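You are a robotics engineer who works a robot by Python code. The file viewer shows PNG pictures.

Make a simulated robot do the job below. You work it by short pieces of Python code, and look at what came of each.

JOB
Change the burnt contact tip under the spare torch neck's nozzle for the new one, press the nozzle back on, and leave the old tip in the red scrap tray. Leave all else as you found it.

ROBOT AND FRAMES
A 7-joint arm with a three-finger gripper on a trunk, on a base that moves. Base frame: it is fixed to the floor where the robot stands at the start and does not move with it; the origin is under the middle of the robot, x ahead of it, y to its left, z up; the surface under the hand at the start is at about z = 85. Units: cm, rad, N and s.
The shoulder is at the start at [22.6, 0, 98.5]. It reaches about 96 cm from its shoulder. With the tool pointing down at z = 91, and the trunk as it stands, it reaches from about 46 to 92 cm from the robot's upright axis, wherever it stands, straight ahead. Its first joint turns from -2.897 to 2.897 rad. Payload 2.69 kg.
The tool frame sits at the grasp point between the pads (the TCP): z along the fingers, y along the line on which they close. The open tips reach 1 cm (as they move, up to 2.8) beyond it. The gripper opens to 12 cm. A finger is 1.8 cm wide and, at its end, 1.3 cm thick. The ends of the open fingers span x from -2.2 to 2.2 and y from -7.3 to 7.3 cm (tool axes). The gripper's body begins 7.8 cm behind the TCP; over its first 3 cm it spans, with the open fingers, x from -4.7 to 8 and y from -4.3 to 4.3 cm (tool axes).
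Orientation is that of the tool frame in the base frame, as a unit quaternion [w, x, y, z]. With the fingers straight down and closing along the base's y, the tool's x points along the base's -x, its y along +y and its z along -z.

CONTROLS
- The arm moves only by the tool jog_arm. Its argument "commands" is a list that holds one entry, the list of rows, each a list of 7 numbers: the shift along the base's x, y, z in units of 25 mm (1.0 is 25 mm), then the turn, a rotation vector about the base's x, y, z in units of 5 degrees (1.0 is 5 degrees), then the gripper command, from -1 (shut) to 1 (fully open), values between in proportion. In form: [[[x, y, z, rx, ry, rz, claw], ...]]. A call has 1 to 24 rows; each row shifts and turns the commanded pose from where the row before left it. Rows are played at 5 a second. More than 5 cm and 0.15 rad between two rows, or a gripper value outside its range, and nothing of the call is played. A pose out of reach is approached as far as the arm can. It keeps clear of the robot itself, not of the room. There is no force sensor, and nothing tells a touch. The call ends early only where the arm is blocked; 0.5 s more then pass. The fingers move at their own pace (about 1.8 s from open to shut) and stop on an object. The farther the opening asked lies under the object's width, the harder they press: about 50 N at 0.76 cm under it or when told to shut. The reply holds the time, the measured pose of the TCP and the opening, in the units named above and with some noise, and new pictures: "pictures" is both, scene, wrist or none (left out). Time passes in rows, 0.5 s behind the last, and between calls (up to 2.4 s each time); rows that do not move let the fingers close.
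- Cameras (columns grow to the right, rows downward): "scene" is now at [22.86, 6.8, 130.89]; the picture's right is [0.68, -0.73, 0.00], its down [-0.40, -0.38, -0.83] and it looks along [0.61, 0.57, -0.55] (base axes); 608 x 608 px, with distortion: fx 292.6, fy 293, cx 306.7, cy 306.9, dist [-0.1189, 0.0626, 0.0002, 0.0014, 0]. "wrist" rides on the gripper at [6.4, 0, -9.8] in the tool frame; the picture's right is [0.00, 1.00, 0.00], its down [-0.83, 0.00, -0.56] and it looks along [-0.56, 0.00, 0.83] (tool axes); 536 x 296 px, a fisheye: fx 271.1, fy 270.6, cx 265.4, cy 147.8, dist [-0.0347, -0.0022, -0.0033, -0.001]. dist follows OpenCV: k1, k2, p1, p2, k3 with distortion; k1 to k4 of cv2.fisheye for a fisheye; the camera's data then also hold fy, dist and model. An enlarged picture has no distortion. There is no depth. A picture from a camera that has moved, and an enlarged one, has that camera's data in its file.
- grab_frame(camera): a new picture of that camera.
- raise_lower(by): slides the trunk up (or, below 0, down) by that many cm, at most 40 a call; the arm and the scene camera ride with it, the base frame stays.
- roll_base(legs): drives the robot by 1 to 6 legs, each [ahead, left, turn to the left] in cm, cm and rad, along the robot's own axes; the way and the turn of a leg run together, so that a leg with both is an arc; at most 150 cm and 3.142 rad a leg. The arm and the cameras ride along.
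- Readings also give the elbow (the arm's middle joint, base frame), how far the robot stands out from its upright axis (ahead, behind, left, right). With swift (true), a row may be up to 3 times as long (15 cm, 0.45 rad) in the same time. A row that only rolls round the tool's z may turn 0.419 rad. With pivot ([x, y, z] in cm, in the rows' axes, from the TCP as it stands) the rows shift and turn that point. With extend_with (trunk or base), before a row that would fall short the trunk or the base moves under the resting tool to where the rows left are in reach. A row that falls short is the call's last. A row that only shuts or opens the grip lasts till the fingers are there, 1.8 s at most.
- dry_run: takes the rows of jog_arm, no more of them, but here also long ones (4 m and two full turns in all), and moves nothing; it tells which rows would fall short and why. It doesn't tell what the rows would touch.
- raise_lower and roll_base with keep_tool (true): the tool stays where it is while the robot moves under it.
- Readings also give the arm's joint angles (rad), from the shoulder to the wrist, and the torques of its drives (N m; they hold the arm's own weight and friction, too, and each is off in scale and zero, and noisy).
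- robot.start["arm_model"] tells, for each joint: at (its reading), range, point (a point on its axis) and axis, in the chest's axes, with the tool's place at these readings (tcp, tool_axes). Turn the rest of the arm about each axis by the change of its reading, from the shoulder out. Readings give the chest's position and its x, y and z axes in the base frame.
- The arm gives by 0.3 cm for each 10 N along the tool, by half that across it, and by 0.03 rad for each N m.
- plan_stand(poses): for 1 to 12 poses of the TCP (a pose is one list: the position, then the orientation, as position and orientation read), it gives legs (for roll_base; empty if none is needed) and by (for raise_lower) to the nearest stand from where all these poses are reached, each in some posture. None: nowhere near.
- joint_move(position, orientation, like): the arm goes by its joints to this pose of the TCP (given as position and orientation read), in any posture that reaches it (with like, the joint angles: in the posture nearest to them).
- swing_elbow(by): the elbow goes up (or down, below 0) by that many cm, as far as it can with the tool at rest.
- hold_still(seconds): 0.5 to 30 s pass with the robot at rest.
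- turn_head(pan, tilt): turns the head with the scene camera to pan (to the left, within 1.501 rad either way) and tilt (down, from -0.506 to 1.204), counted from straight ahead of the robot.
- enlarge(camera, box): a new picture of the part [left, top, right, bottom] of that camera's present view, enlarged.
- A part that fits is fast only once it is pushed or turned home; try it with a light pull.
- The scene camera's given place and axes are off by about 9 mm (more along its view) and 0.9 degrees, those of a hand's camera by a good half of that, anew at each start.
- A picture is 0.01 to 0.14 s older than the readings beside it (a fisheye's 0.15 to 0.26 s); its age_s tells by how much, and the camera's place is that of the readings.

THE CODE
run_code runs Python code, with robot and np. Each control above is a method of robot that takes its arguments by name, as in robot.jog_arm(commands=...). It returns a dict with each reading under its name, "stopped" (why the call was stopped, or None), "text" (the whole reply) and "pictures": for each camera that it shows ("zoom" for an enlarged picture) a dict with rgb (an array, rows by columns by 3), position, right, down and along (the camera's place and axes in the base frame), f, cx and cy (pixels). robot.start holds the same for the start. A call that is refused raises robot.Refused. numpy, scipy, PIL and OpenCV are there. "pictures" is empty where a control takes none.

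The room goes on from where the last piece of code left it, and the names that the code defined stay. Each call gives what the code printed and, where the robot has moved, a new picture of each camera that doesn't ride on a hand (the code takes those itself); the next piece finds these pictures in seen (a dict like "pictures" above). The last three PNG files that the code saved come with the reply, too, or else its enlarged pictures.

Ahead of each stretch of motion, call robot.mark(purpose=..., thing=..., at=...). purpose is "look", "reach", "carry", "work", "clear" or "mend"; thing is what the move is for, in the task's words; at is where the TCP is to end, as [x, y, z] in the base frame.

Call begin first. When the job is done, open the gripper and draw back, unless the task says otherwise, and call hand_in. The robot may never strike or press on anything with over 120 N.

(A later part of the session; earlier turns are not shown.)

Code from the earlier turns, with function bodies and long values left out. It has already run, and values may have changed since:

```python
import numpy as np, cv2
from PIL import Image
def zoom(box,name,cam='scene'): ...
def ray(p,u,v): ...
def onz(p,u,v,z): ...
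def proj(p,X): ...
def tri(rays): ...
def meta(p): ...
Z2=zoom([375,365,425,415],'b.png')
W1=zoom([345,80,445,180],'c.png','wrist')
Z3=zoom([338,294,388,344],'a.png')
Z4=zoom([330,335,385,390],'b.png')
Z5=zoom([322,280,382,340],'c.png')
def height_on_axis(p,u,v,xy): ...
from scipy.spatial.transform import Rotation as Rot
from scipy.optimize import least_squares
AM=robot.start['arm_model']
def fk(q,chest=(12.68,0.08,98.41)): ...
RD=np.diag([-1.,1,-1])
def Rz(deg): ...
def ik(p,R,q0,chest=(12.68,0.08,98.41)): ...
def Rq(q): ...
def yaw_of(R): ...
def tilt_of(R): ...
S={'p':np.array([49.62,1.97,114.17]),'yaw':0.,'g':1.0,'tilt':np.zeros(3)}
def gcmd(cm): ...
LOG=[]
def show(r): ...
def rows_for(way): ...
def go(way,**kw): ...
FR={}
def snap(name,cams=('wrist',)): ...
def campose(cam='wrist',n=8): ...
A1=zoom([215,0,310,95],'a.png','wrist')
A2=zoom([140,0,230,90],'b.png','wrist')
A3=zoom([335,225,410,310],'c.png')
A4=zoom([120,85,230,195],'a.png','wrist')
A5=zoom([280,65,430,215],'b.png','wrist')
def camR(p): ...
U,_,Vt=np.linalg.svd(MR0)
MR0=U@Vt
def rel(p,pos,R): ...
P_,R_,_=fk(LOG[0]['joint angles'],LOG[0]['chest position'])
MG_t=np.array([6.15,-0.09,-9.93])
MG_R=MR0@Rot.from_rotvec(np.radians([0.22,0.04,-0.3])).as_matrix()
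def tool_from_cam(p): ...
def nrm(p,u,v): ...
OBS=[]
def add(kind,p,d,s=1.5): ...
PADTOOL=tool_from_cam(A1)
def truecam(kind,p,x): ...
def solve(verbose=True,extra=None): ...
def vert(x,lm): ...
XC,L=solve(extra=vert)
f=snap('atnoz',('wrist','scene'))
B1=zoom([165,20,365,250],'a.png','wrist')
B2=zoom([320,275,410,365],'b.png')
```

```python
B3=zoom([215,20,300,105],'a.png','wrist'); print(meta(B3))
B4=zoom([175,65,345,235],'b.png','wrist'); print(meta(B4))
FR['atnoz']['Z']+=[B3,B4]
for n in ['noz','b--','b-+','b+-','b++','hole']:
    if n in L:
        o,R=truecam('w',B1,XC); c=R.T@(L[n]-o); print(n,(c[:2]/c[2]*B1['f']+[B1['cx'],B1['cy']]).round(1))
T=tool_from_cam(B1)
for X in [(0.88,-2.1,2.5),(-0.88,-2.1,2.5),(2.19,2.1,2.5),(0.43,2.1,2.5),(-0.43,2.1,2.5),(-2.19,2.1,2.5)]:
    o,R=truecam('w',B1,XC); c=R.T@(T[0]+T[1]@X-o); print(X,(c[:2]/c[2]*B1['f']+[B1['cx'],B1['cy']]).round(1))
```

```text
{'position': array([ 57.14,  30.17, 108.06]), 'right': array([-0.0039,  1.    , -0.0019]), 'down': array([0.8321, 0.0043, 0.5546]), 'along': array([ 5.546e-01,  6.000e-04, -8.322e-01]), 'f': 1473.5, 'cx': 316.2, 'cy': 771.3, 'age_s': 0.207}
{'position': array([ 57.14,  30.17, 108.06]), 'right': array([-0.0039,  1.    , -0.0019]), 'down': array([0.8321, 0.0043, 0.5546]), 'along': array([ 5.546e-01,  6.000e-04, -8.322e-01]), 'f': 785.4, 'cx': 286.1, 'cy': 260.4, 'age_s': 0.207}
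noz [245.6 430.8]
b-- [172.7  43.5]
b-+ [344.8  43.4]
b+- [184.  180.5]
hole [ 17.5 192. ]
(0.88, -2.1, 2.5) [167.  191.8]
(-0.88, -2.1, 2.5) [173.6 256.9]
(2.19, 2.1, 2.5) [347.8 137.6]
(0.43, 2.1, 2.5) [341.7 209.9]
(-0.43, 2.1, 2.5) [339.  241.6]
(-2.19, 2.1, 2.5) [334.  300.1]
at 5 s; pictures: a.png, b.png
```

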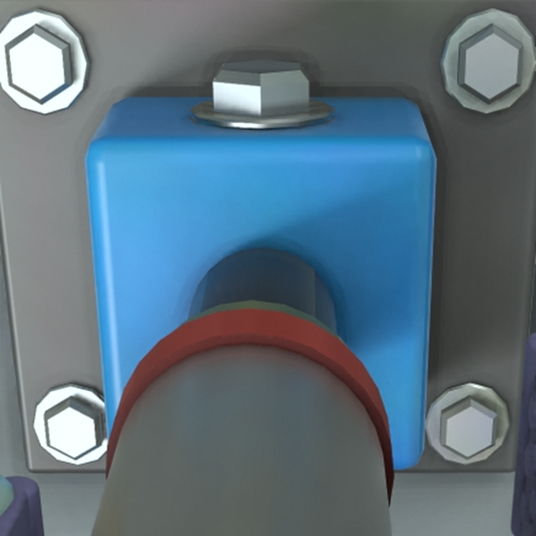

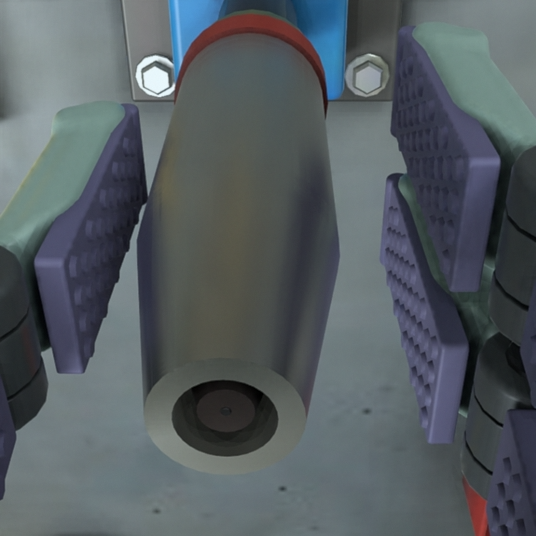

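```python
for i in range(3):
    r=robot.hold_still(seconds=0.5); show(r); print('  base',r['robot x, y, heading'], fk(r['joint angles'],r['chest position'])[0].round(2))
    p=robot.grab_frame(camera='wrist')['pictures']['wrist']; T=tool_from_cam(p); print('  cam tool',T[0].round(2),yaw_of(T[1]).round(2),tilt_of(T[1]).round(2),p['age_s'])
B5=zoom([175,65,345,235],'b.png','wrist'); print(meta(B5))
print(np.abs(B5['rgb'].astype(float)-B4['rgb']).mean())
```

```text
t 5.3 pos [63.25, 30.26, 98.29] yaw 0.0 tilt [-0.11  0.  ] gap 4.18 stopped None
  q [0.23, 2.002, -1.377, 1.573, -1.133, 1.745, -1.717] tau [-0.57, 12.05, 6.49, -4.22, -0.01, 0.0, -0.03] chest [12.68, 0.08, 98.39] | cmd [63.1  30.24 98.3 ] 0
  base [-0.23, 0.15, 0.002] [63.35 30.42 98.25]
  cam tool [63.26 30.26 98.14] -0.02 [-0.12  0.05] 0.218
t 5.8 pos [63.25, 30.26, 98.3] yaw 0.0 tilt [-0.11  0.  ] gap 4.2 stopped None
  q [0.23, 2.002, -1.377, 1.573, -1.133, 1.745, -1.717] tau [-0.22, 11.83, 6.05, -4.03, -0.04, -0.05, -0.03] chest [12.68, 0.08, 98.39] | cmd [63.1  30.24 98.3 ] 0
  base [-0.23, 0.15, 0.002] [63.35 30.42 98.25]
  cam tool [63.26 30.26 98.15] -0.02 [-0.11  0.05] 0.228
t 6.3 pos [63.25, 30.26, 98.3] yaw 0.0 tilt [-0.11  0.  ] gap 4.16 stopped None
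  q [0.23, 2.002, -1.377, 1.573, -1.133, 1.745, -1.717] tau [-0.64, 11.91, 6.31, -4.03, -0.02, -0.03, -0.03] chest [12.68, 0.08, 98.39] | cmd [63.1  30.24 98.3 ] 0
  base [-0.23, 0.15, 0.002] [63.35 30.42 98.25]
  cam tool [63.26 30.26 98.15] -0.02 [-0.11  0.05] 0.205
{'position': array([ 57.13,  30.16, 108.09]), 'right': array([-0.0043,  1.    , -0.0014]), 'down': array([0.8323, 0.0044, 0.5545]), 'along': array([ 0.5545,  0.0013, -0.8323]), 'f': 785.4, 'cx': 286.1, 'cy': 260.4, 'age_s': 0.205}
9.25572348147323
at 6 s; pictures: scene, b.png
```

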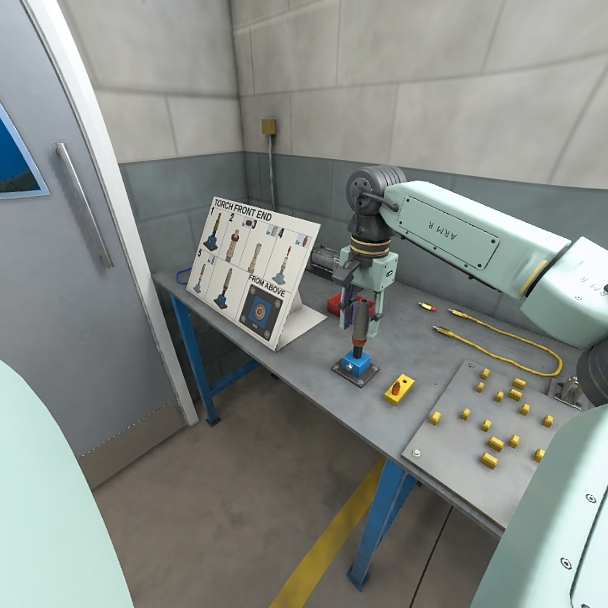

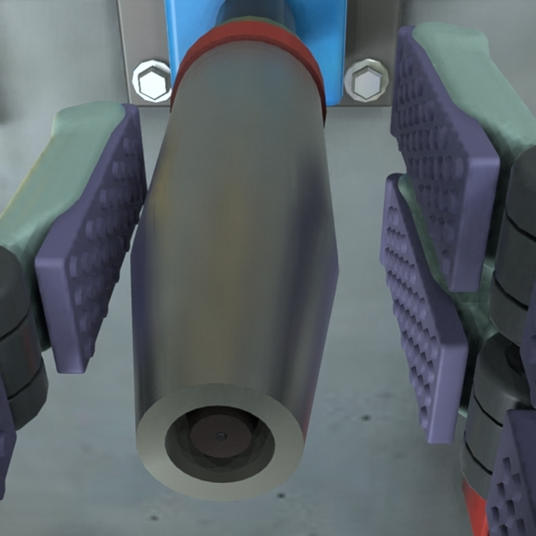

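```python
B6=zoom([205,20,305,120],'a.png','wrist'); print(meta(B6))
B7=zoom([100,20,200,120],'b.png','wrist'); print(meta(B7))
B8=zoom([335,290,395,350],'c.png'); print(meta(B8))
FR['atnoz']['Z']+=[B5,B6,B7,B8]
```

```text
{'position': array([ 57.13,  30.16, 108.09]), 'right': array([-0.0043,  1.    , -0.0014]), 'down': array([0.8323, 0.0044, 0.5545]), 'along': array([ 0.5545,  0.0013, -0.8323]), 'f': 1266.0, 'cx': 323.3, 'cy': 666.5, 'age_s': 0.205}
{'position': array([ 57.13,  30.16, 108.09]), 'right': array([-0.0043,  1.    , -0.0014]), 'down': array([0.8323, 0.0044, 0.5545]), 'along': array([ 0.5545,  0.0013, -0.8323]), 'f': 973.4, 'cx': 776.8, 'cy': 619.7, 'age_s': 0.205}
{'position': array([ 22.86,   6.8 , 130.88]), 'right': array([ 0.6833, -0.7302,  0.    ]), 'down': array([-0.4043, -0.3783, -0.8327]), 'along': array([ 0.608 ,  0.569 , -0.5537]), 'f': 2916.8, 'cx': -282.7, 'cy': 172.1, 'age_s': 0.041}
at 6 s; pictures: a.png, b.png, c.png
```

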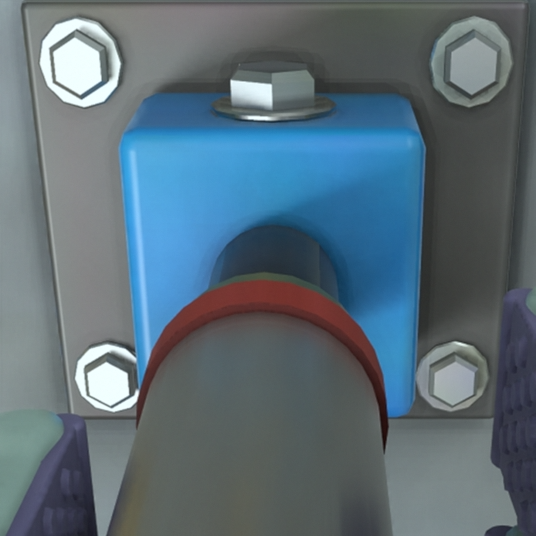

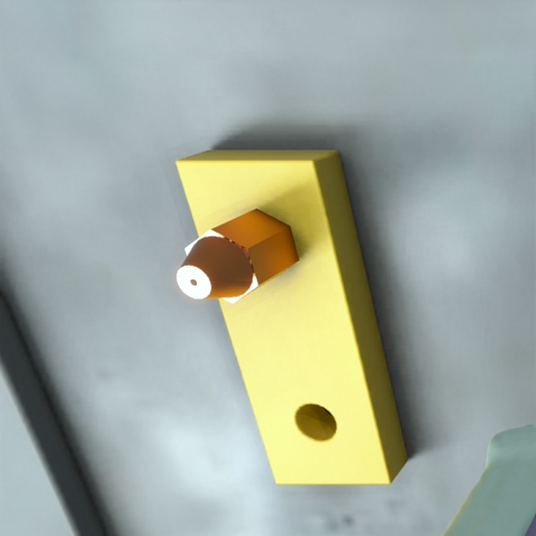

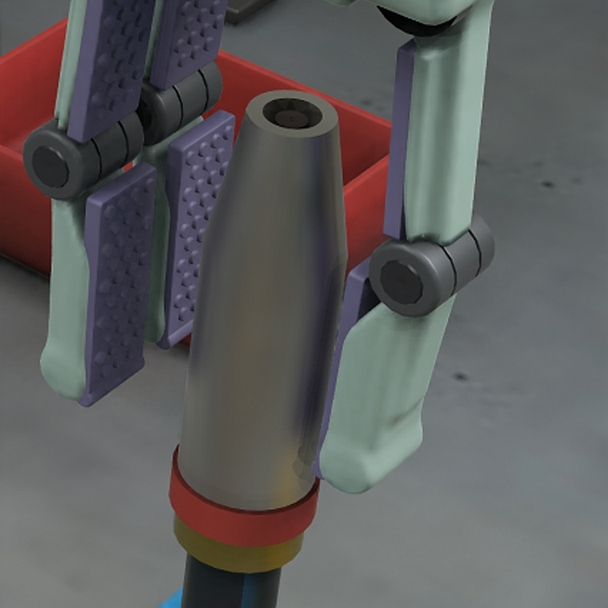

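```python
FRM={}  # name -> dict(p,R,sp,sr,gap)
def frame(name,pic,pos,gap,sp=0.06,sr=0.0015):
    T=tool_from_cam(pic); FRM[name]=dict(p=np.array(pos,float),R=T[1],sp=sp,sr=sr,gap=gap)
frame('start',W1,[49.62,1.97,114.17],12)
frame('above',A1,[63.81,30.26,109.06],6.95,sp=0.25,sr=0.003)
frame('atnoz',B6,[63.25,30.26,98.3],4.19)
OB=[]
def add(kind,fr,p,d,s=1.5):
    for n,(u,v) in d.items(): OB.append((kind,fr,p,n,nrm(p,u,v),s/p['f']))
for k,p,n,b,s in OBS:
    fr='start' if (p is W1 or p is Z2 or p is Z3 or p is Z4) else 'above'
    if p is A3: continue
    OB.append((k,fr,p,n,b,s))
add('w','atnoz',B6,{'b--':(78,65),'b-+':(473,63),'b+-':(107,383),'b++':(453,382)},1.5)
add('w','atnoz',B7,{'ntip':(193.5,282),'hole':(315.5,422),'y++':(391,484),'y+-':(276,483),'y--':(176,161),'y-+':(313,161),'yb-+':(337,150)},1.5)
add('w','atnoz',B5,{'otip':(221,436.5),'noz':(219.5,441)},1.5)
add('w','atnoz',B5,{'P:s,+,t':(138,105),'P:s,+,b':(66,260),'P:s,-,b':(85,373),'P:a,+,t':(399,27),'P:a,-,t':(391,132),'P:a,+,b':(471,159),'P:a,-,b':(451,291),'P:b,+,t':(387,177),'P:b,-,t':(380,260),'P:b,+,b':(443,345),'P:b,-,b':(428,442)},3)
add('s','atnoz',B8,{'P:a,+,t':(89,406),'P:a,-,t':(145,366),'P:a,+,b':(101,202),'P:a,-,b':(155,168),'P:b,+,t':(169,347),'P:b,+,b':(183,149),'P:b,-,b':(235,116)},4)
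def solve(extra=None,verbose=True):
    global CAL
    cnt={}
    for o in OB: cnt.setdefault(o[3],set()).add((o[0],o[1] if o[0]=='w' else 0))
    names=sorted(n for n in cnt if not n.startswith(('P:','T:')) and len(cnt[n])>1)
    X0=[tri([(np.array(o[2]['position']),camR(o[2])@o[4]) for o in OB if o[3]==n])[0] for n in names]
    frs=list(FRM); pf=sorted({o[1] for o in OB if o[3].startswith('P:')})
    i_f=15; i_p=i_f+6*len(frs); i_l=i_p+3*len(pf)
    x0=np.r_[np.zeros(12),[0.88,1.3,4.65],np.zeros(6*len(frs)),np.ravel([[2.3,FRM[f]['gap']/2,FRM[f]['gap']/2+0.15] for f in pf]),np.ravel(X0)]
    def tools(x):
        return {f:(FRM[f]['p']+x[i_f+6*i:i_f+6*i+3],Rot.from_rotvec(x[i_f+6*i+3:i_f+6*i+6]).as_matrix()@FRM[f]['R']) for i,f in enumerate(frs)}
    def lm(x,n): i=names.index(n); return x[i_l+3*i:i_l+3*i+3]
    use=[o for o in OB if o[3].startswith('P:') or o[3] in names]
    CR=[camR(o[2]) for o in use]
    def f(x):
        T=tools(x); Mt=MG_t+x[:3]; MR=MG_R@Rot.from_rotvec(x[3:6]).as_matrix(); SR=Rot.from_rotvec(x[9:12]).as_matrix()
        res=[]
        for (k,fr,p,n,b,s),cr in zip(use,CR):
            if k=='w': o=T[fr][0]+T[fr][1]@Mt; R=T[fr][1]@MR
            else: o=np.array(p['position'])+cr@x[6:9]; R=cr@SR
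            if n.startswith('P:'):
                ff,sx,e=n[2:].split(','); w,c,ln=x[12:15]; j=pf.index(fr); zt,gt,gb=x[i_p+3*j:i_p+3*j+3]
                X=T[fr][0]+T[fr][1]@np.array([{'s':0,'a':c,'b':-c}[ff]+(w if sx=='+' else -w),(-1 if ff=='s' else 1)*(gt if e=='t' else gb),zt if e=='t' else zt-ln])
            else: X=lm(x,n)
            c=R.T@(X-o); res+=list((c/c[2]-b/b[2])[:2]/s)
        res+=list(x[0:3]/0.3)+list(x[3:6]/0.006)+list(x[6:9]/0.6)+list(x[9:12]/0.01)+[(x[12]-0.87)/0.05,(x[13]-1.3)/0.04]
        for i,fr in enumerate(frs): res+=list(x[i_f+6*i:i_f+6*i+3]/FRM[fr]['sp'])+list(x[i_f+6*i+3:i_f+6*i+6]/FRM[fr]['sr'])
        for j,fr in enumerate(pf): res+=[(x[i_p+3*j+1]-FRM[fr]['gap']/2)/0.06]
        if extra: res+=list(extra(lambda n:lm(x,n)))
        return np.array(res)
    s=least_squares(f,x0,loss='soft_l1',f_scale=2,x_scale='jac')
    x=s.x; sd=np.sqrt(np.diag(np.linalg.inv(s.jac.T@s.jac)))
    L={n:lm(x,n) for n in names}
    CAL=dict(Mt=MG_t+x[:3],MR=MG_R@Rot.from_rotvec(x[3:6]).as_matrix(),st=x[6:9],SR=Rot.from_rotvec(x[9:12]).as_matrix(),T=tools(x))
    if verbose:
        print('cost',round(s.cost,1),len(s.fun)-len(x)); print('mount',CAL['Mt'].round(2),np.degrees(Rot.from_matrix(MR0.T@CAL['MR']).as_rotvec()).round(2),'sd',sd[:3].round(2),np.degrees(sd[3:6]).round(2)); print('scene',x[6:9].round(2),np.degrees(x[9:12]).round(2)); print('pad',x[12:15].round(2),pf,x[i_p:i_l].round(2))
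        for i,fr in enumerate(frs): print(' frame',fr,x[i_f+6*i:i_f+6*i+3].round(2),np.degrees(x[i_f+6*i+3:i_f+6*i+6]).round(2))
        for i,n in enumerate(names): print(n,L[n].round(2),sd[i_l+3*i:i_l+3*i+3].round(2))
        rr=s.fun[:2*len(use)].reshape(-1,2)
        print('big',[(u[0],u[1],u[3],r.round(1)) for u,r in zip(use,rr) if np.abs(r).max()>2.5])
    return L
def vert(lm):
    bc=(lm('b--')+lm('b-+')+lm('b+-')+lm('b++'))/4
    zs=np.array([lm(n)[2] for n in ('b--','b-+','b+-','b++')]); zy=np.array([lm(n)[2] for n in ('y--','y-+','y+-','y++','hole')])
    return np.r_[(lm('otip')-lm('noz'))[:2]/0.02,(lm('noz')-bc)[:2]/0.04,(zs-zs.mean())/0.02,(zy-zy.mean())/0.02]
L=solve(vert)
T=CAL['T']['atnoz']; print('noz in tool',T[1].T@(L['noz']-T[0]))
```

```text
cost 14.4 120
mount [ 5.97  0.25 -9.92] [0.31 0.35 0.05] sd [0.06 0.03 0.27] [0.15 0.12 0.12]
scene [ 0.13 -0.19  0.26] [ 0.37  0.01 -0.17]
pad [0.88 1.3  4.58] ['above', 'atnoz'] [2.03 3.49 3.67 2.32 2.1  2.29]
 frame start [ 0.01 -0.01  0.01] [ 0.02 -0.   -0.06]
 frame above [-0.18 -0.28  0.07] [-0.15  0.16  0.17]
 frame atnoz [-0.01  0.02 -0.01] [ 0.01 -0.02 -0.01]
b++ [65.61 33.02 86.47] [0.08 0.07 0.32]
b+- [65.61 26.81 86.47] [0.08 0.07 0.32]
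b-+ [60.39 33.02 86.47] [0.08 0.07 0.32]
b-- [60.42 26.83 86.47] [0.08 0.06 0.32]
hole [66.03 19.94 86.7 ] [0.08 0.07 0.3 ]
noz [ 63.    29.92 102.81] [0.07 0.06 0.28]
ntip [62.03 19.93 89.81] [0.08 0.07 0.3 ]
otip [ 63.    29.92 102.74] [0.07 0.06 0.28]
y++ [67.61 21.34 86.7 ] [0.09 0.07 0.3 ]
y+- [67.59 18.56 86.7 ] [0.09 0.08 0.3 ]
y-+ [60.46 21.33 86.7 ] [0.08 0.07 0.3 ]
y-- [60.47 18.56 86.7 ] [0.08 0.07 0.3 ]
yb-+ [60.46 21.32 85.34] [0.08 0.07 0.31]
yb-- [60.48 18.56 85.37] [0.16 0.1  0.37]
big []
noz in tool [ 0.24768169 -0.35481383 -4.51996924]
at 6 s; pictures: none, as the robot has not moved
```

```python
r=go([((62.87,29.9,98.3),0,3.4,2),(None,None,None,2)])
def wcam(pos,R): return np.array(pos)+R@CAL['Mt'],R@CAL['MR']
def toolray(p,u,v): return CAL['Mt'],CAL['MR']@nrm(p,u,v)
def tool_onz(p,u,v,z):
    o,d=toolray(p,u,v); return o+d*(z-o[2])/d[2]
def tool_proj(p,X):
    c=(np.atleast_2d(X)-CAL['Mt'])@CAL['MR']; return c[:,:2]/c[:,2:]*p['f']+[p['cx'],p['cy']]
C1=zoom([175,65,345,235],'a.png','wrist'); print(tool_proj(C1,[0,0,-4.5]))
```

```text
t 7.1 pos [63.1, 29.94, 98.3] yaw 0.0 tilt [-0.11  0.  ] gap 3.41 stopped None
  q [0.244, 2.002, -1.37, 1.59, -1.129, 1.745, -1.712] tau [-0.94, 11.43, 5.99, -4.58, 0.04, 0.05, -0.04] chest [12.68, 0.08, 98.39] | cmd [62.87 29.9  98.3 ] 0
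[[256.57766057 457.21777933]]
at 7 s; pictures: scene, a.png
```

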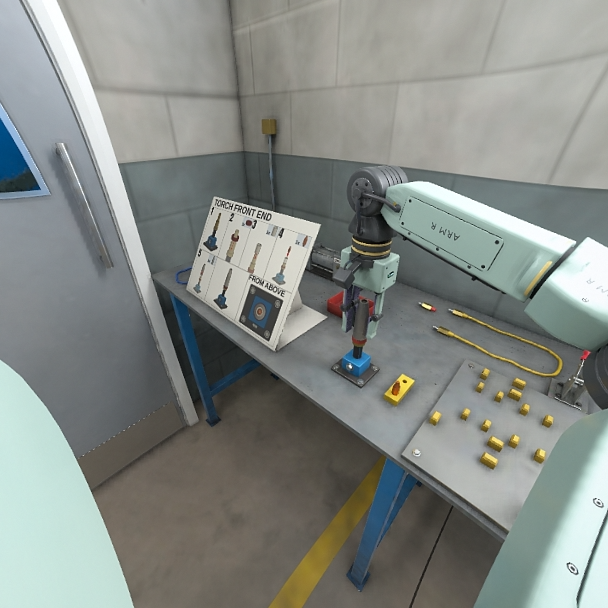

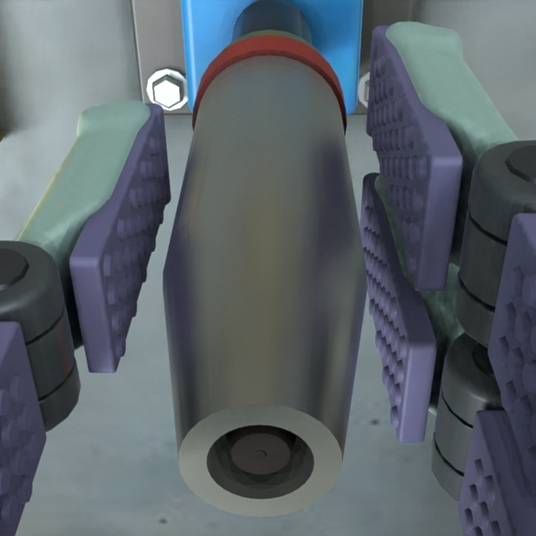

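```python
r=go([(None,None,0,1),(None,None,0,3)])
C2=zoom([175,65,345,235],'a.png','wrist')
C3=zoom([335,290,395,350],'b.png')
```

```text
t 9.1 pos [63.1, 29.92, 98.3] yaw 0.1 tilt [ 0.   -0.23] gap 2.59 stopped None
  q [0.243, 2.002, -1.37, 1.59, -1.129, 1.745, -1.714] tau [-0.63, 11.85, 6.11, -4.36, -0.05, -0.25, 0.0] chest [12.68, 0.08, 98.39] | cmd [62.87 29.9  98.3 ] 0
at 9 s; pictures: scene, a.png, b.png
```

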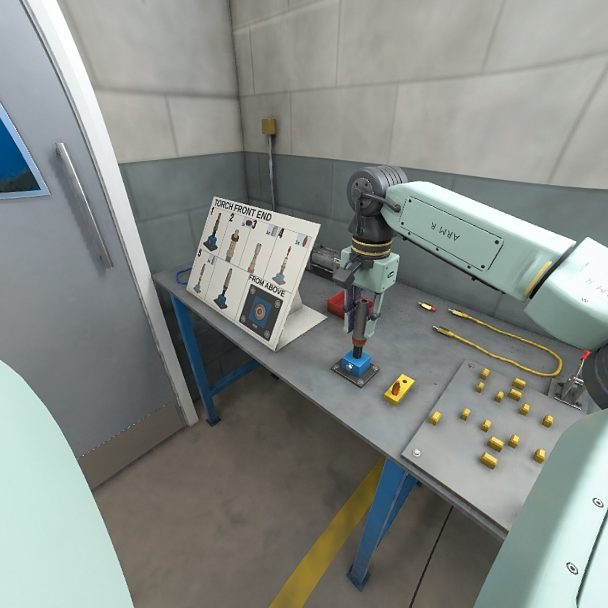

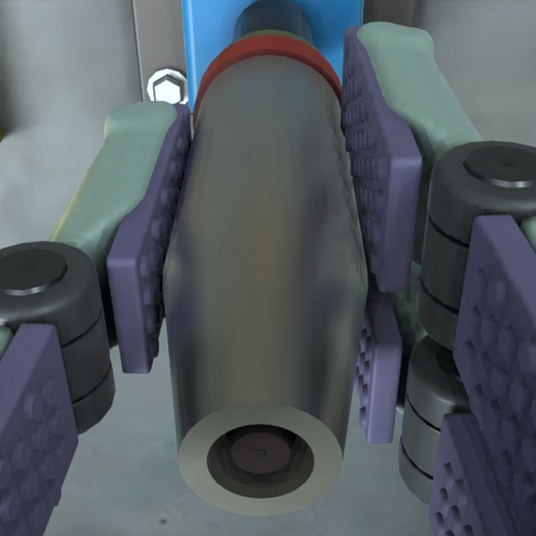

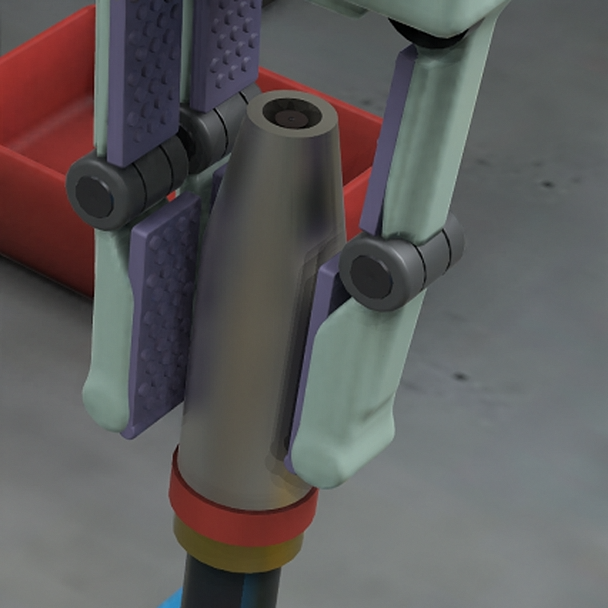

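```python
robot.mark(purpose='work',thing='nozzle (pull it off the neck)',at=[62.9,29.9,108.5])
r=go([((62.87,29.9,101.3),0,0,8),(None,None,None,1)])
C4=zoom([175,35,345,235],'a.png','wrist')
C5=zoom([330,285,400,355],'b.png')
```

```text
t 11.0 pos [62.94, 29.89, 101.35] yaw -0.0 tilt [0.11 0.11] gap 2.59 stopped None
  q [0.232, 2.037, -1.339, 1.534, -1.101, 1.792, -1.731] tau [-0.72, 12.41, 6.54, -3.96, 0.28, 0.32, -0.02] chest [12.7, 0.09, 98.4] | cmd [ 62.87  29.9  101.3 ] 0
at 11 s; pictures: scene, a.png, b.png
```

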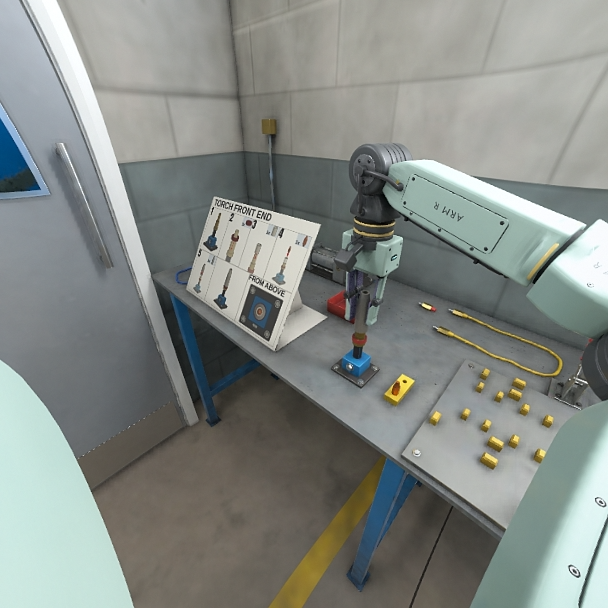

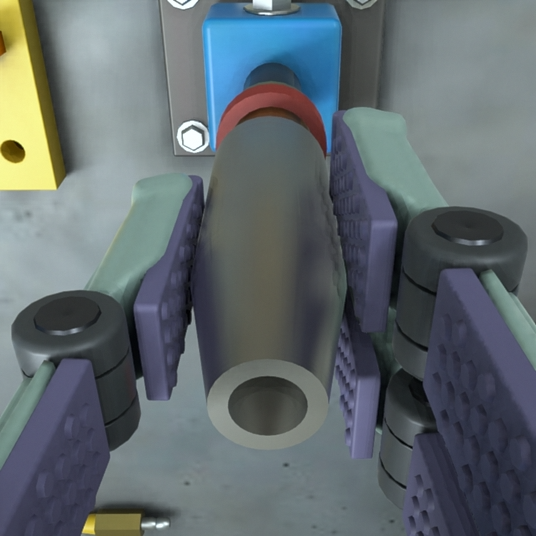

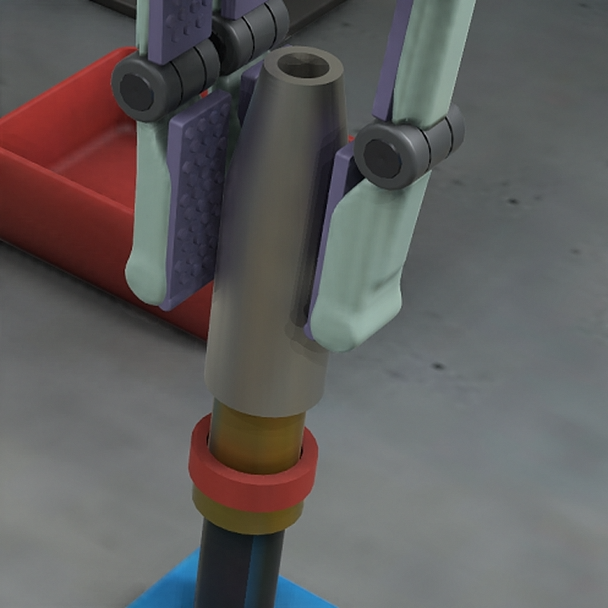

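```python
r=go([((62.92,29.9,108.6),0,0,9),(None,None,None,1)])
D1=zoom([175,0,345,235],'a.png','wrist')
D2=zoom([330,265,405,360],'b.png')
D3=zoom([345,292,385,332],'c.png')
```

```text
t 13.2 pos [63.05, 29.87, 108.68] yaw 0.0 tilt [0. 0.] gap 2.59 stopped None
  q [0.173, 2.124, -1.29, 1.351, -1.056, 1.922, -1.791] tau [-0.63, 12.54, 5.48, -4.17, -0.15, 0.04, -0.02] chest [12.68, 0.08, 98.39] | cmd [ 62.92  29.9  108.6 ] 0
at 13 s; pictures: scene, a.png, b.png, c.png
```

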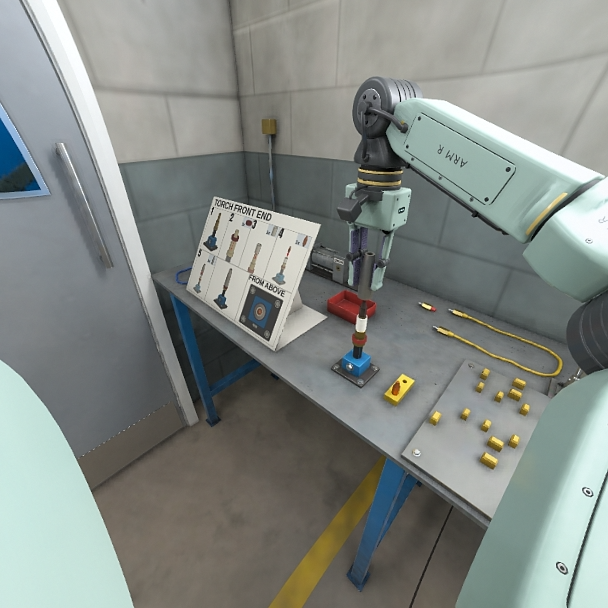

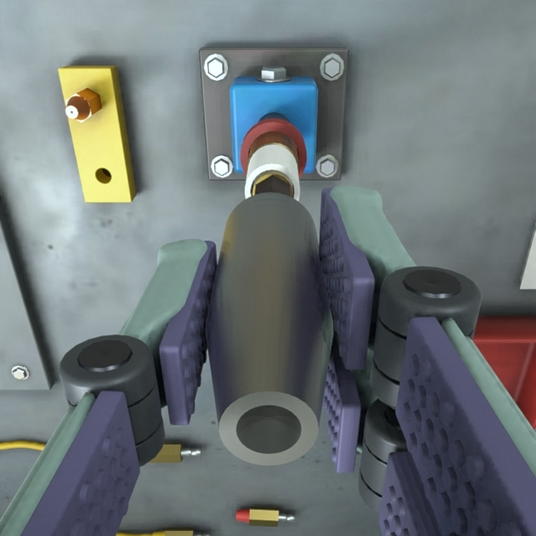

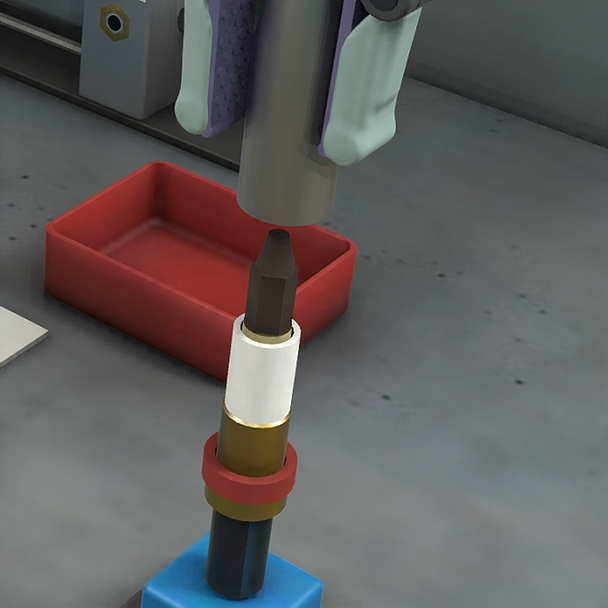

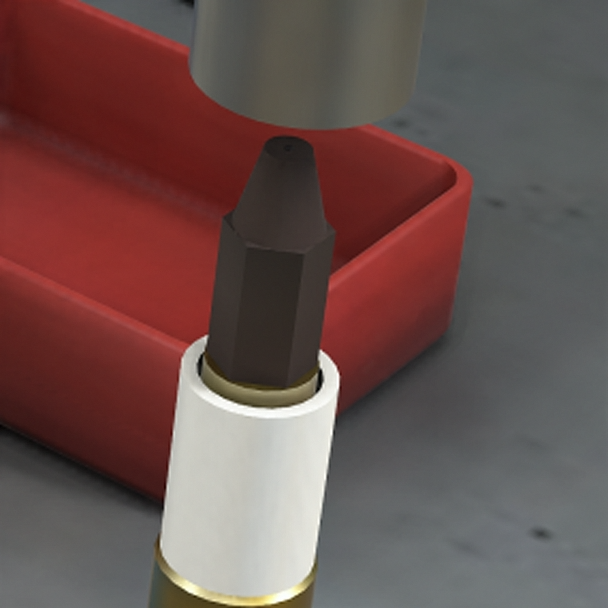

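```python
D4=zoom([215,0,310,95],'a.png','wrist'); D5=zoom([140,0,230,90],'b.png','wrist')
def cs(p):
    q=dict(p); R=camR(p); q['position']=np.array(p['position'])+R@CAL['st']; R=R@CAL['SR']; q['right'],q['down'],q['along']=R.T; return q
def cw(p,pos,R=None):
    q=dict(p); R=tool_from_cam(p)[1] if R is None else R; o,Rc=wcam(pos,R); q['position']=o; q['right'],q['down'],q['along']=Rc.T; return q
AX=L['noz'][:2]
d3=cs(D3)
for n,uv in [('tiptop',(288,147)),('nozzle bottom',(303,72)),('hex top',(277,222)),('hex bottom',(262,362)),('sleeve top',(260,375)),('sleeve bot',(237,555))]:
    print(n,height_on_axis(d3,*uv,AX).round(2))
FR['off']=dict(Z=[D1,D2,D3,D4,D5],pos=LOG[-1]['position'])
d1=cw(D1,LOG[-1]['position'])
for n,uv in [('plug1',(200,452)),('red plug',(237,516)),('plug e',(295,517)),('plate corner',(50,390)),('tray',(478,318))]: print(n,onz(d1,*uv,85.5).round(1))
z5=cs(Z5)
print('tray bottom',[onz(z5,*q,85.3).round(2) for q in [(50,318),(325,450),(533,345),(230,198)]])
for zz in (87.3,87.8,88.3): print('tray rim',zz,[onz(z5,*q,zz).round(1) for q in [(53,208),(228,102),(549,240)]])
```

```text
tiptop [ 63.    29.92 102.73]
nozzle bottom [ 63.03  29.87 103.8 ]
hex top [ 62.99  29.94 101.64]
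hex bottom [63.01 29.9  99.55]
sleeve top [63.01 29.91 99.35]
sleeve bot [63.01 29.9  96.51]
plug1 [89.8 23.5 85.5]
red plug [98.  26.3 85.5]
plug e [98.2 31.7 85.5]
plate corner [83.1 12.4 85.5]
tray [76.6 44.5 85.5]
tray bottom [array([76.18, 48.78, 85.3 ]), array([76.39, 39.67, 85.3 ]), array([84.25, 38.33, 85.3 ]), array([84.69, 48.97, 85.3 ])]
tray rim 87.3 [array([78.1, 50.4, 87.3]), array([86.3, 50.5, 87.3]), array([86.3, 39.4, 87.3])]
tray rim 87.8 [array([77.5, 49.9, 87.8]), array([85.6, 50. , 87.8]), array([85.6, 39. , 87.8])]
tray rim 88.3 [array([76.9, 49.4, 88.3]), array([84.9, 49.5, 88.3]), array([84.8, 38.7, 88.3])]
at 13 s; pictures: a.png, b.png
```

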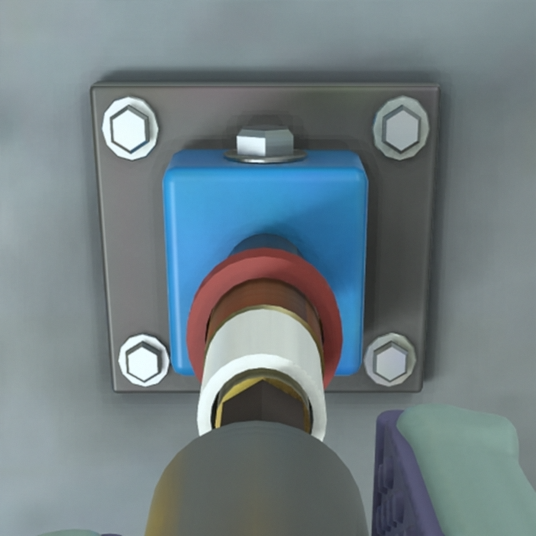

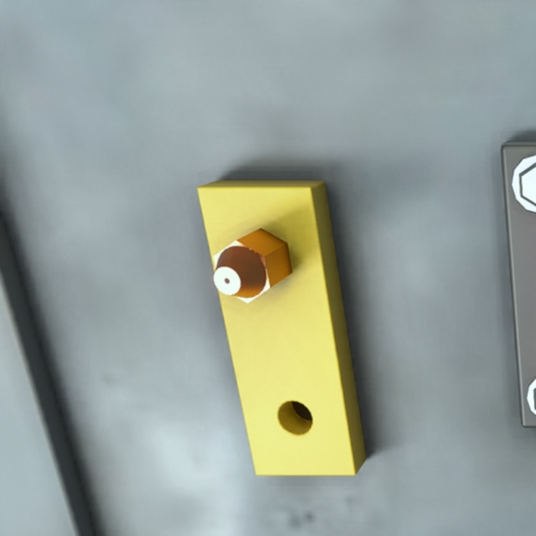

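```python
frame('off',D4,LOG[-1]['position'],2.59)
add('w','off',D4,{'b--':(128,128),'b-+':(402,128),'b+-':(143,363),'b++':(390,362)},1.5)
add('w','off',D5,{'ntip':(227,280.5),'hole':(295,417.5),'y++':(355,475),'y+-':(256,475),'y--':(198,187),'y-+':(310,187),'yb-+':(325,181)},1.5)
L=solve(vert)
AX=L['noz'][:2]; d3=cs(D3)
for n,uv in [('tiptop',(288,147)),('nozzle bottom',(303,72)),('hex top',(277,222)),('hex bottom',(262,362))]:
    print(n,height_on_axis(d3,*uv,AX).round(2))
```

```text
cost 18.0 142
mount [ 5.98  0.25 -9.9 ] [0.32 0.33 0.09] sd [0.06 0.03 0.27] [0.15 0.12 0.11]
scene [ 0.1  -0.21  0.13] [ 0.37  0.02 -0.17]
pad [0.88 1.31 4.59] ['above', 'atnoz'] [2.08 3.5  3.67 2.37 2.11 2.29]
 frame start [ 0.02 -0.02  0.02] [ 0.02 -0.02 -0.06]
 frame above [-0.16 -0.27  0.16] [-0.15  0.14  0.2 ]
 frame atnoz [0.01 0.03 0.04] [ 0.   -0.03  0.02]
 frame off [-0.03  0.   -0.07] [ 0.02  0.03 -0.03]
b++ [65.64 33.04 86.42] [0.08 0.06 0.31]
b+- [65.65 26.82 86.43] [0.08 0.06 0.31]
b-+ [60.41 33.05 86.42] [0.07 0.06 0.31]
b-- [60.43 26.82 86.43] [0.07 0.06 0.31]
hole [66.06 19.91 86.67] [0.08 0.07 0.3 ]
noz [ 63.03  29.93 102.82] [0.07 0.05 0.28]
ntip [62.05 19.91 89.78] [0.07 0.06 0.3 ]
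otip [ 63.03  29.93 102.74] [0.07 0.05 0.28]
y++ [67.65 21.32 86.67] [0.08 0.07 0.3 ]
y+- [67.64 18.54 86.66] [0.08 0.07 0.3 ]
y-+ [60.47 21.31 86.66] [0.07 0.06 0.3 ]
y-- [60.48 18.54 86.66] [0.08 0.07 0.3 ]
yb-+ [60.47 21.31 85.29] [0.08 0.07 0.31]
yb-- [60.49 18.53 85.34] [0.16 0.1  0.37]
big []
tiptop [ 63.02  29.94 102.74]
nozzle bottom [ 63.05  29.88 103.81]
hex top [ 63.01  29.95 101.64]
hex bottom [63.03 29.91 99.55]
at 13 s; pictures: none, as the robot has not moved
```

```python
from scipy.interpolate import PchipInterpolator
def spl(keys,n,hold=1):
    # keys: list of (t in 0..1, x,y,z,yaw,gap or None); start is the present command
    g0=(S['g']+1)*6
    K=[(0,*S['p'],S['yaw'],g0)]
    for k in keys: K.append((*k[:5],K[-1][5] if k[5] is None else k[5]))
    K=np.array(K,float); F=PchipInterpolator(K[:,0],K[:,1:])
    way=[]
    for i in range(1,n+1):
        v=F(i/n); way.append((v[:3],float(v[3]),float(v[4]),1))
    return way+[(None,None,None,1)]*hold
def chk(way):
    rows=np.array(rows_for(way)[0]); print('max step cm %.2f deg %.2f n %d'%(np.linalg.norm(rows[:,:3],axis=1).max()*2.5,np.abs(rows[:,5]).max()*5,len(rows)))
    print(robot.dry_run(commands=[rows.tolist()])['text'])
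way=spl([(0.1,63.8,29.45,108.8,-11,0),(0.3,68.5,27,107.8,-40,0),(0.55,73.3,24.6,102.5,-76,0),(0.8,74.5,24,94.8,-109,0),(1,74.5,24,91.1,-120,0)],18)
chk(way)
robot.mark(purpose='carry',thing='nozzle (stand it on the table)',at=[74.5,24,90.1])
r=go(way)
E1=zoom([135,0,395,260],'a.png','wrist')
u=proj(cs(seen['scene']),[74.5,24,88])[0]; print(u)
E2=zoom([int(u[0]-35),int(u[1]-40),int(u[0]+35),int(u[1]+30)],'b.png')
```

```text
max step cm 1.90 deg 8.40 n 19
every row is in reach
t 17.3 pos [74.68, 23.95, 91.23] yaw -120.0 tilt [-0.31  0.08] gap 2.59 stopped None
  q [0.3, 1.936, -1.571, 1.396, -1.208, 1.635, 0.058] tau [-1.58, 13.89, 6.28, -4.19, -0.23, -0.13, -0.08] chest [12.68, 0.09, 98.52] | cmd [74.5 24.  91.1] -120.0
[407.32404458 347.06960362]
at 17 s; pictures: scene, a.png, b.png
```

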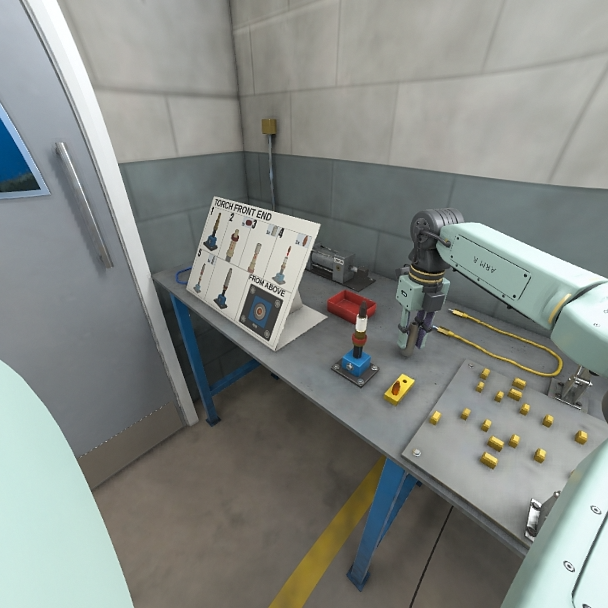

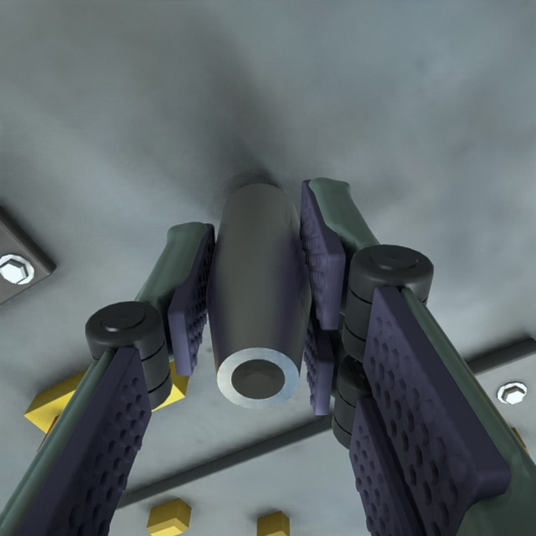

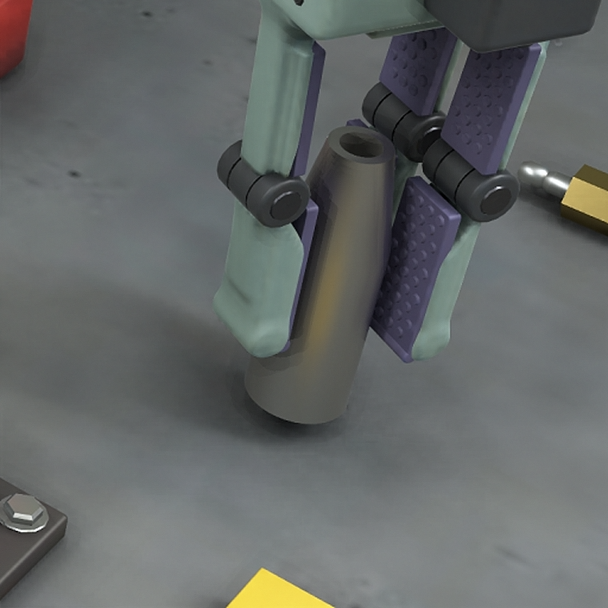

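```python
E3=zoom([0,90,110,200],'c.png','wrist'); FR['pre']=dict(Z=[E1,E2,E3],pos=LOG[-1]['position'])
r=go([((74.5,24,90.4),None,0,2),((74.5,24,89.95),None,0,3),(None,None,None,1)])
E4=zoom([135,0,395,260],'a.png','wrist')
E5=zoom([int(u[0]-35),int(u[1]-40),int(u[0]+35),int(u[1]+30)],'b.png')
```

```text
t 18.7 pos [74.67, 23.99, 90.26] yaw -120.0 tilt [-0.26 -0.02] gap 2.59 stopped None
  q [0.307, 1.908, -1.566, 1.417, -1.237, 1.628, 0.072] tau [0.08, 12.72, 5.57, -2.57, -0.04, 0.05, 0.01] chest [12.69, 0.02, 98.63] | cmd [74.5  24.   89.95] -120.0
at 19 s; pictures: scene, c.png, a.png, b.png
```

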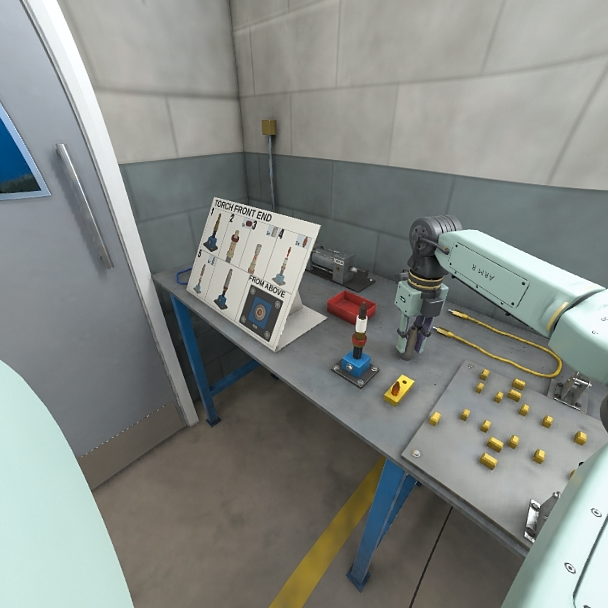

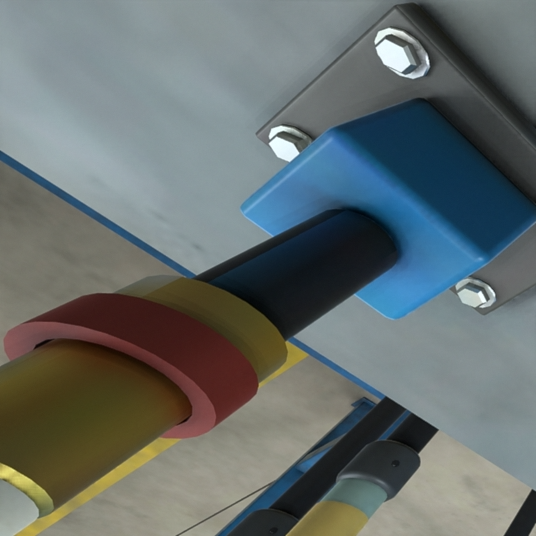

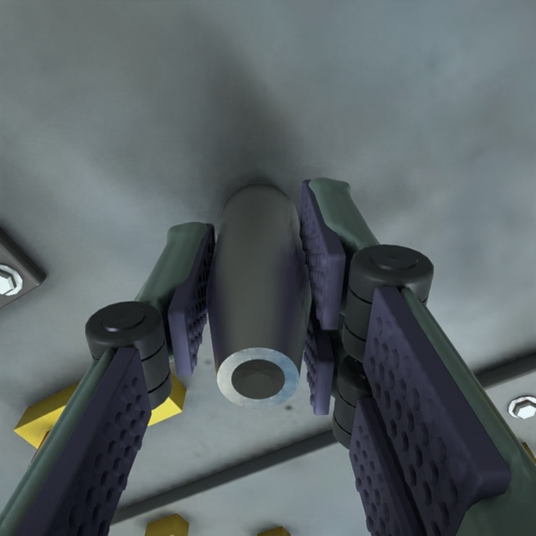

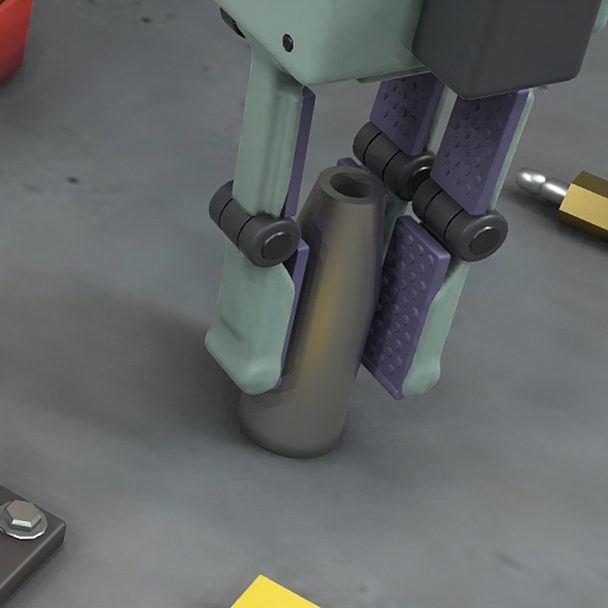

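```python
NOZ_SET=dict(cmd=S['p'].copy(),pos=LOG[-1]['position'])
robot.mark(purpose='clear',thing='nozzle',at=[74.5,24,98.5])
r=go([(None,None,4.6,1),((74.5,24,91.5),-123,4.6,1),((74.5,24,98.5),-147,4.6,3)])
robot.mark(purpose='reach',thing='burnt contact tip',at=[63.0,29.93,102.6])
way=spl([(0.3,72.5,25,104.5,-178,4.4),(0.65,66.3,28.2,107,-212,3.8),(1,62.9,29.93,106.3,-240,3.4)],13,hold=2)
chk(way)
r=go(way)
F1=zoom([195,0,335,140],'a.png','wrist')
F2=zoom([330,265,420,365],'b.png')
FR['tip1']=dict(Z=[F1,F2],pos=LOG[-1]['position'],w=robot.grab_frame(camera='wrist')['pictures']['wrist'])
Image.fromarray(FR['tip1']['w']['rgb']).resize((1072,592),Image.LANCZOS).save('c.png')
```

```text
t 20.7 pos [74.47, 24.01, 98.64] yaw -146.8 tilt [-0.18  0.19] gap 4.6 stopped None
  q [0.274, 2.042, -1.539, 1.288, -1.121, 1.723, 0.478] tau [-0.53, 13.48, 5.58, -3.97, -0.23, 0.02, -0.06] chest [12.72, 0.03, 98.6] | cmd [74.5 24.  98.5] -147
max step cm 1.95 deg 8.12 n 15
every row is in reach
t 24.2 pos [63.06, 29.86, 106.24] yaw 120.1 tilt [0.06 0.1 ] gap 3.42 stopped None
  q [0.202, 2.105, -1.312, 1.422, -1.058, 1.866, 2.416] tau [-0.81, 11.96, 5.35, -4.79, -0.04, 0.07, -0.06] chest [12.68, -0.06, 98.55] | cmd [ 62.9   29.93 106.3 ] -240.0
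at 24 s; pictures: scene, a.png, b.png, c.png
```

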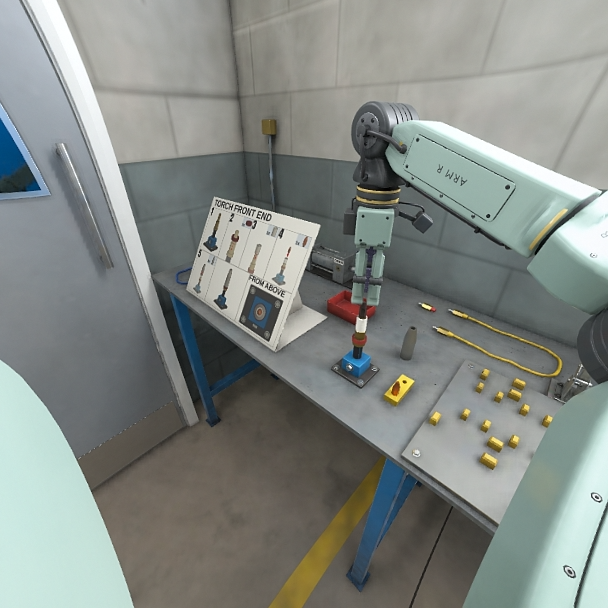

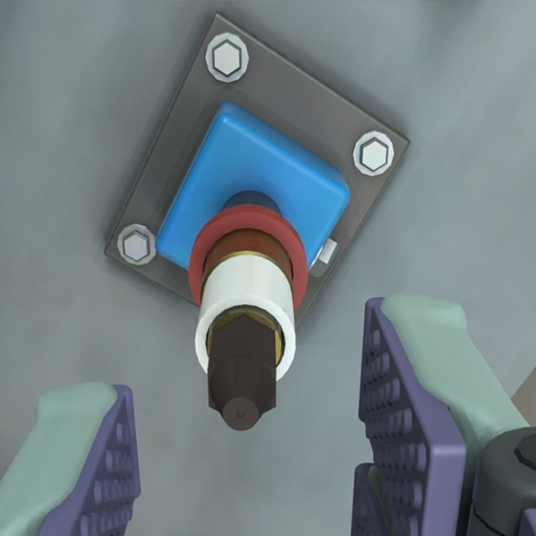

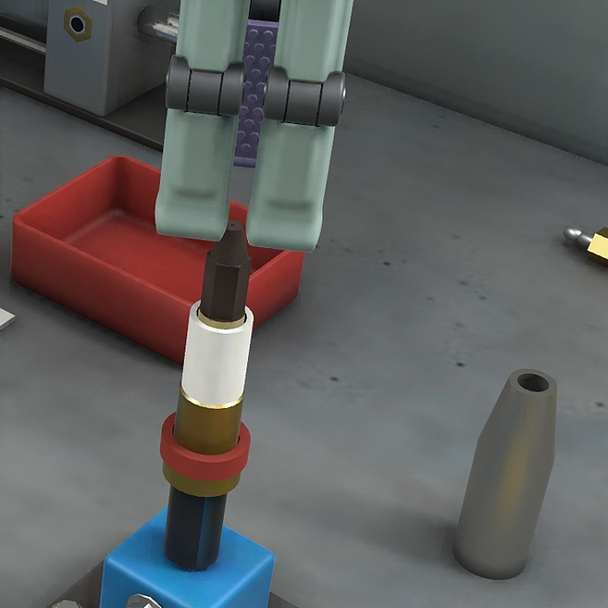

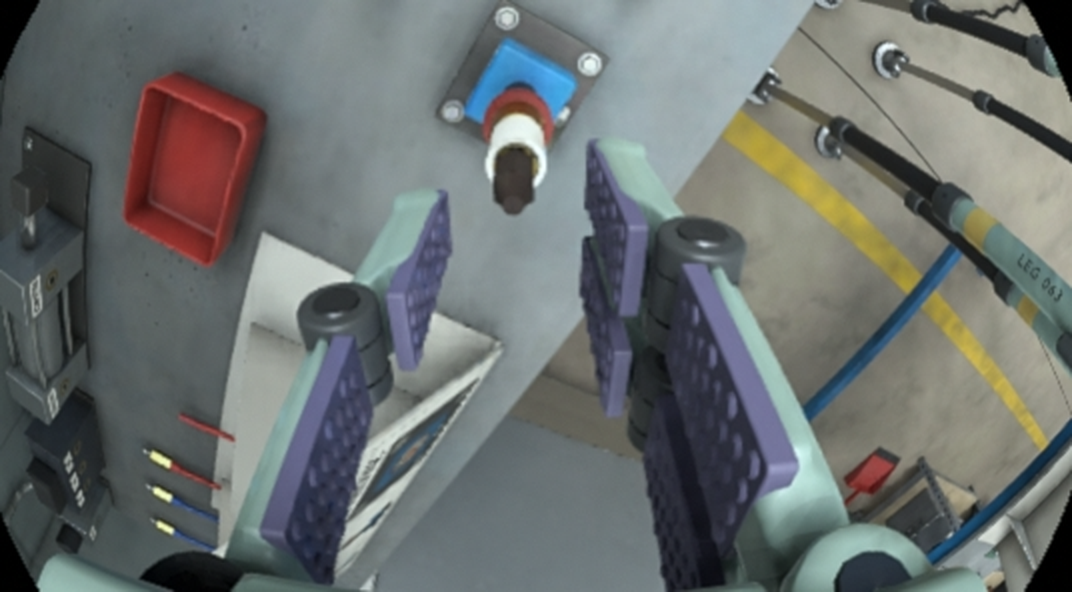

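```python
F3=zoom([225,55,285,115],'a.png','wrist'); FR['tip1']['Z'].append(F3)
frame('tip1',F1,LOG[-1]['position'],3.42)
add('w','tip1',F1,{'b+-':(227,58),'b--':(373.5,155),'b++':(135,246),'otip':(240.5,414.5)},1.2)
L=solve(vert)
T=CAL['T']['tip1']; print('tip in tool',T[1].T@(L['otip']-T[0]), 'world off',L['otip']-T[0])
```

```text
cost 19.6 150
mount [ 5.97  0.25 -9.9 ] [0.35 0.34 0.11] sd [0.05 0.02 0.27] [0.12 0.1  0.11]
scene [ 0.12 -0.18  0.13] [ 0.41 -0.   -0.14]
pad [0.88 1.3  4.59] ['above', 'atnoz'] [2.06 3.49 3.67 2.35 2.1  2.29]
 frame start [ 0.03 -0.02  0.02] [ 0.02 -0.02 -0.06]
 frame above [-0.12 -0.25  0.15] [-0.16  0.17  0.19]
 frame atnoz [0.03 0.05 0.02] [-0.   -0.03  0.01]
 frame off [-0.01  0.02 -0.08] [ 0.03  0.01 -0.04]
 frame tip1 [-0.04 -0.03  0.02] [-0.01 -0.01  0.01]
b++ [65.67 33.06 86.41] [0.05 0.05 0.31]
b+- [65.67 26.84 86.41] [0.05 0.05 0.31]
b-+ [60.43 33.07 86.41] [0.05 0.05 0.31]
b-- [60.46 26.85 86.41] [0.05 0.04 0.31]
hole [66.08 19.94 86.64] [0.06 0.06 0.3 ]
noz [ 63.07  29.95 102.79] [0.05 0.04 0.28]
ntip [62.08 19.93 89.76] [0.05 0.05 0.3 ]
otip [ 63.08  29.96 102.71] [0.04 0.04 0.28]
y++ [67.67 21.34 86.64] [0.06 0.06 0.3 ]
y+- [67.66 18.56 86.64] [0.06 0.06 0.3 ]
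y-+ [60.49 21.33 86.64] [0.05 0.05 0.3 ]
y-- [60.5  18.56 86.64] [0.05 0.06 0.3 ]
yb-+ [60.49 21.33 85.27] [0.05 0.06 0.31]
yb-- [60.51 18.55 85.32] [0.15 0.1  0.36]
big []
tip in tool [-0.08381792 -0.12468027  3.54430086] world off [ 0.06215258  0.13056005 -3.54453528]
at 24 s; pictures: a.png
```

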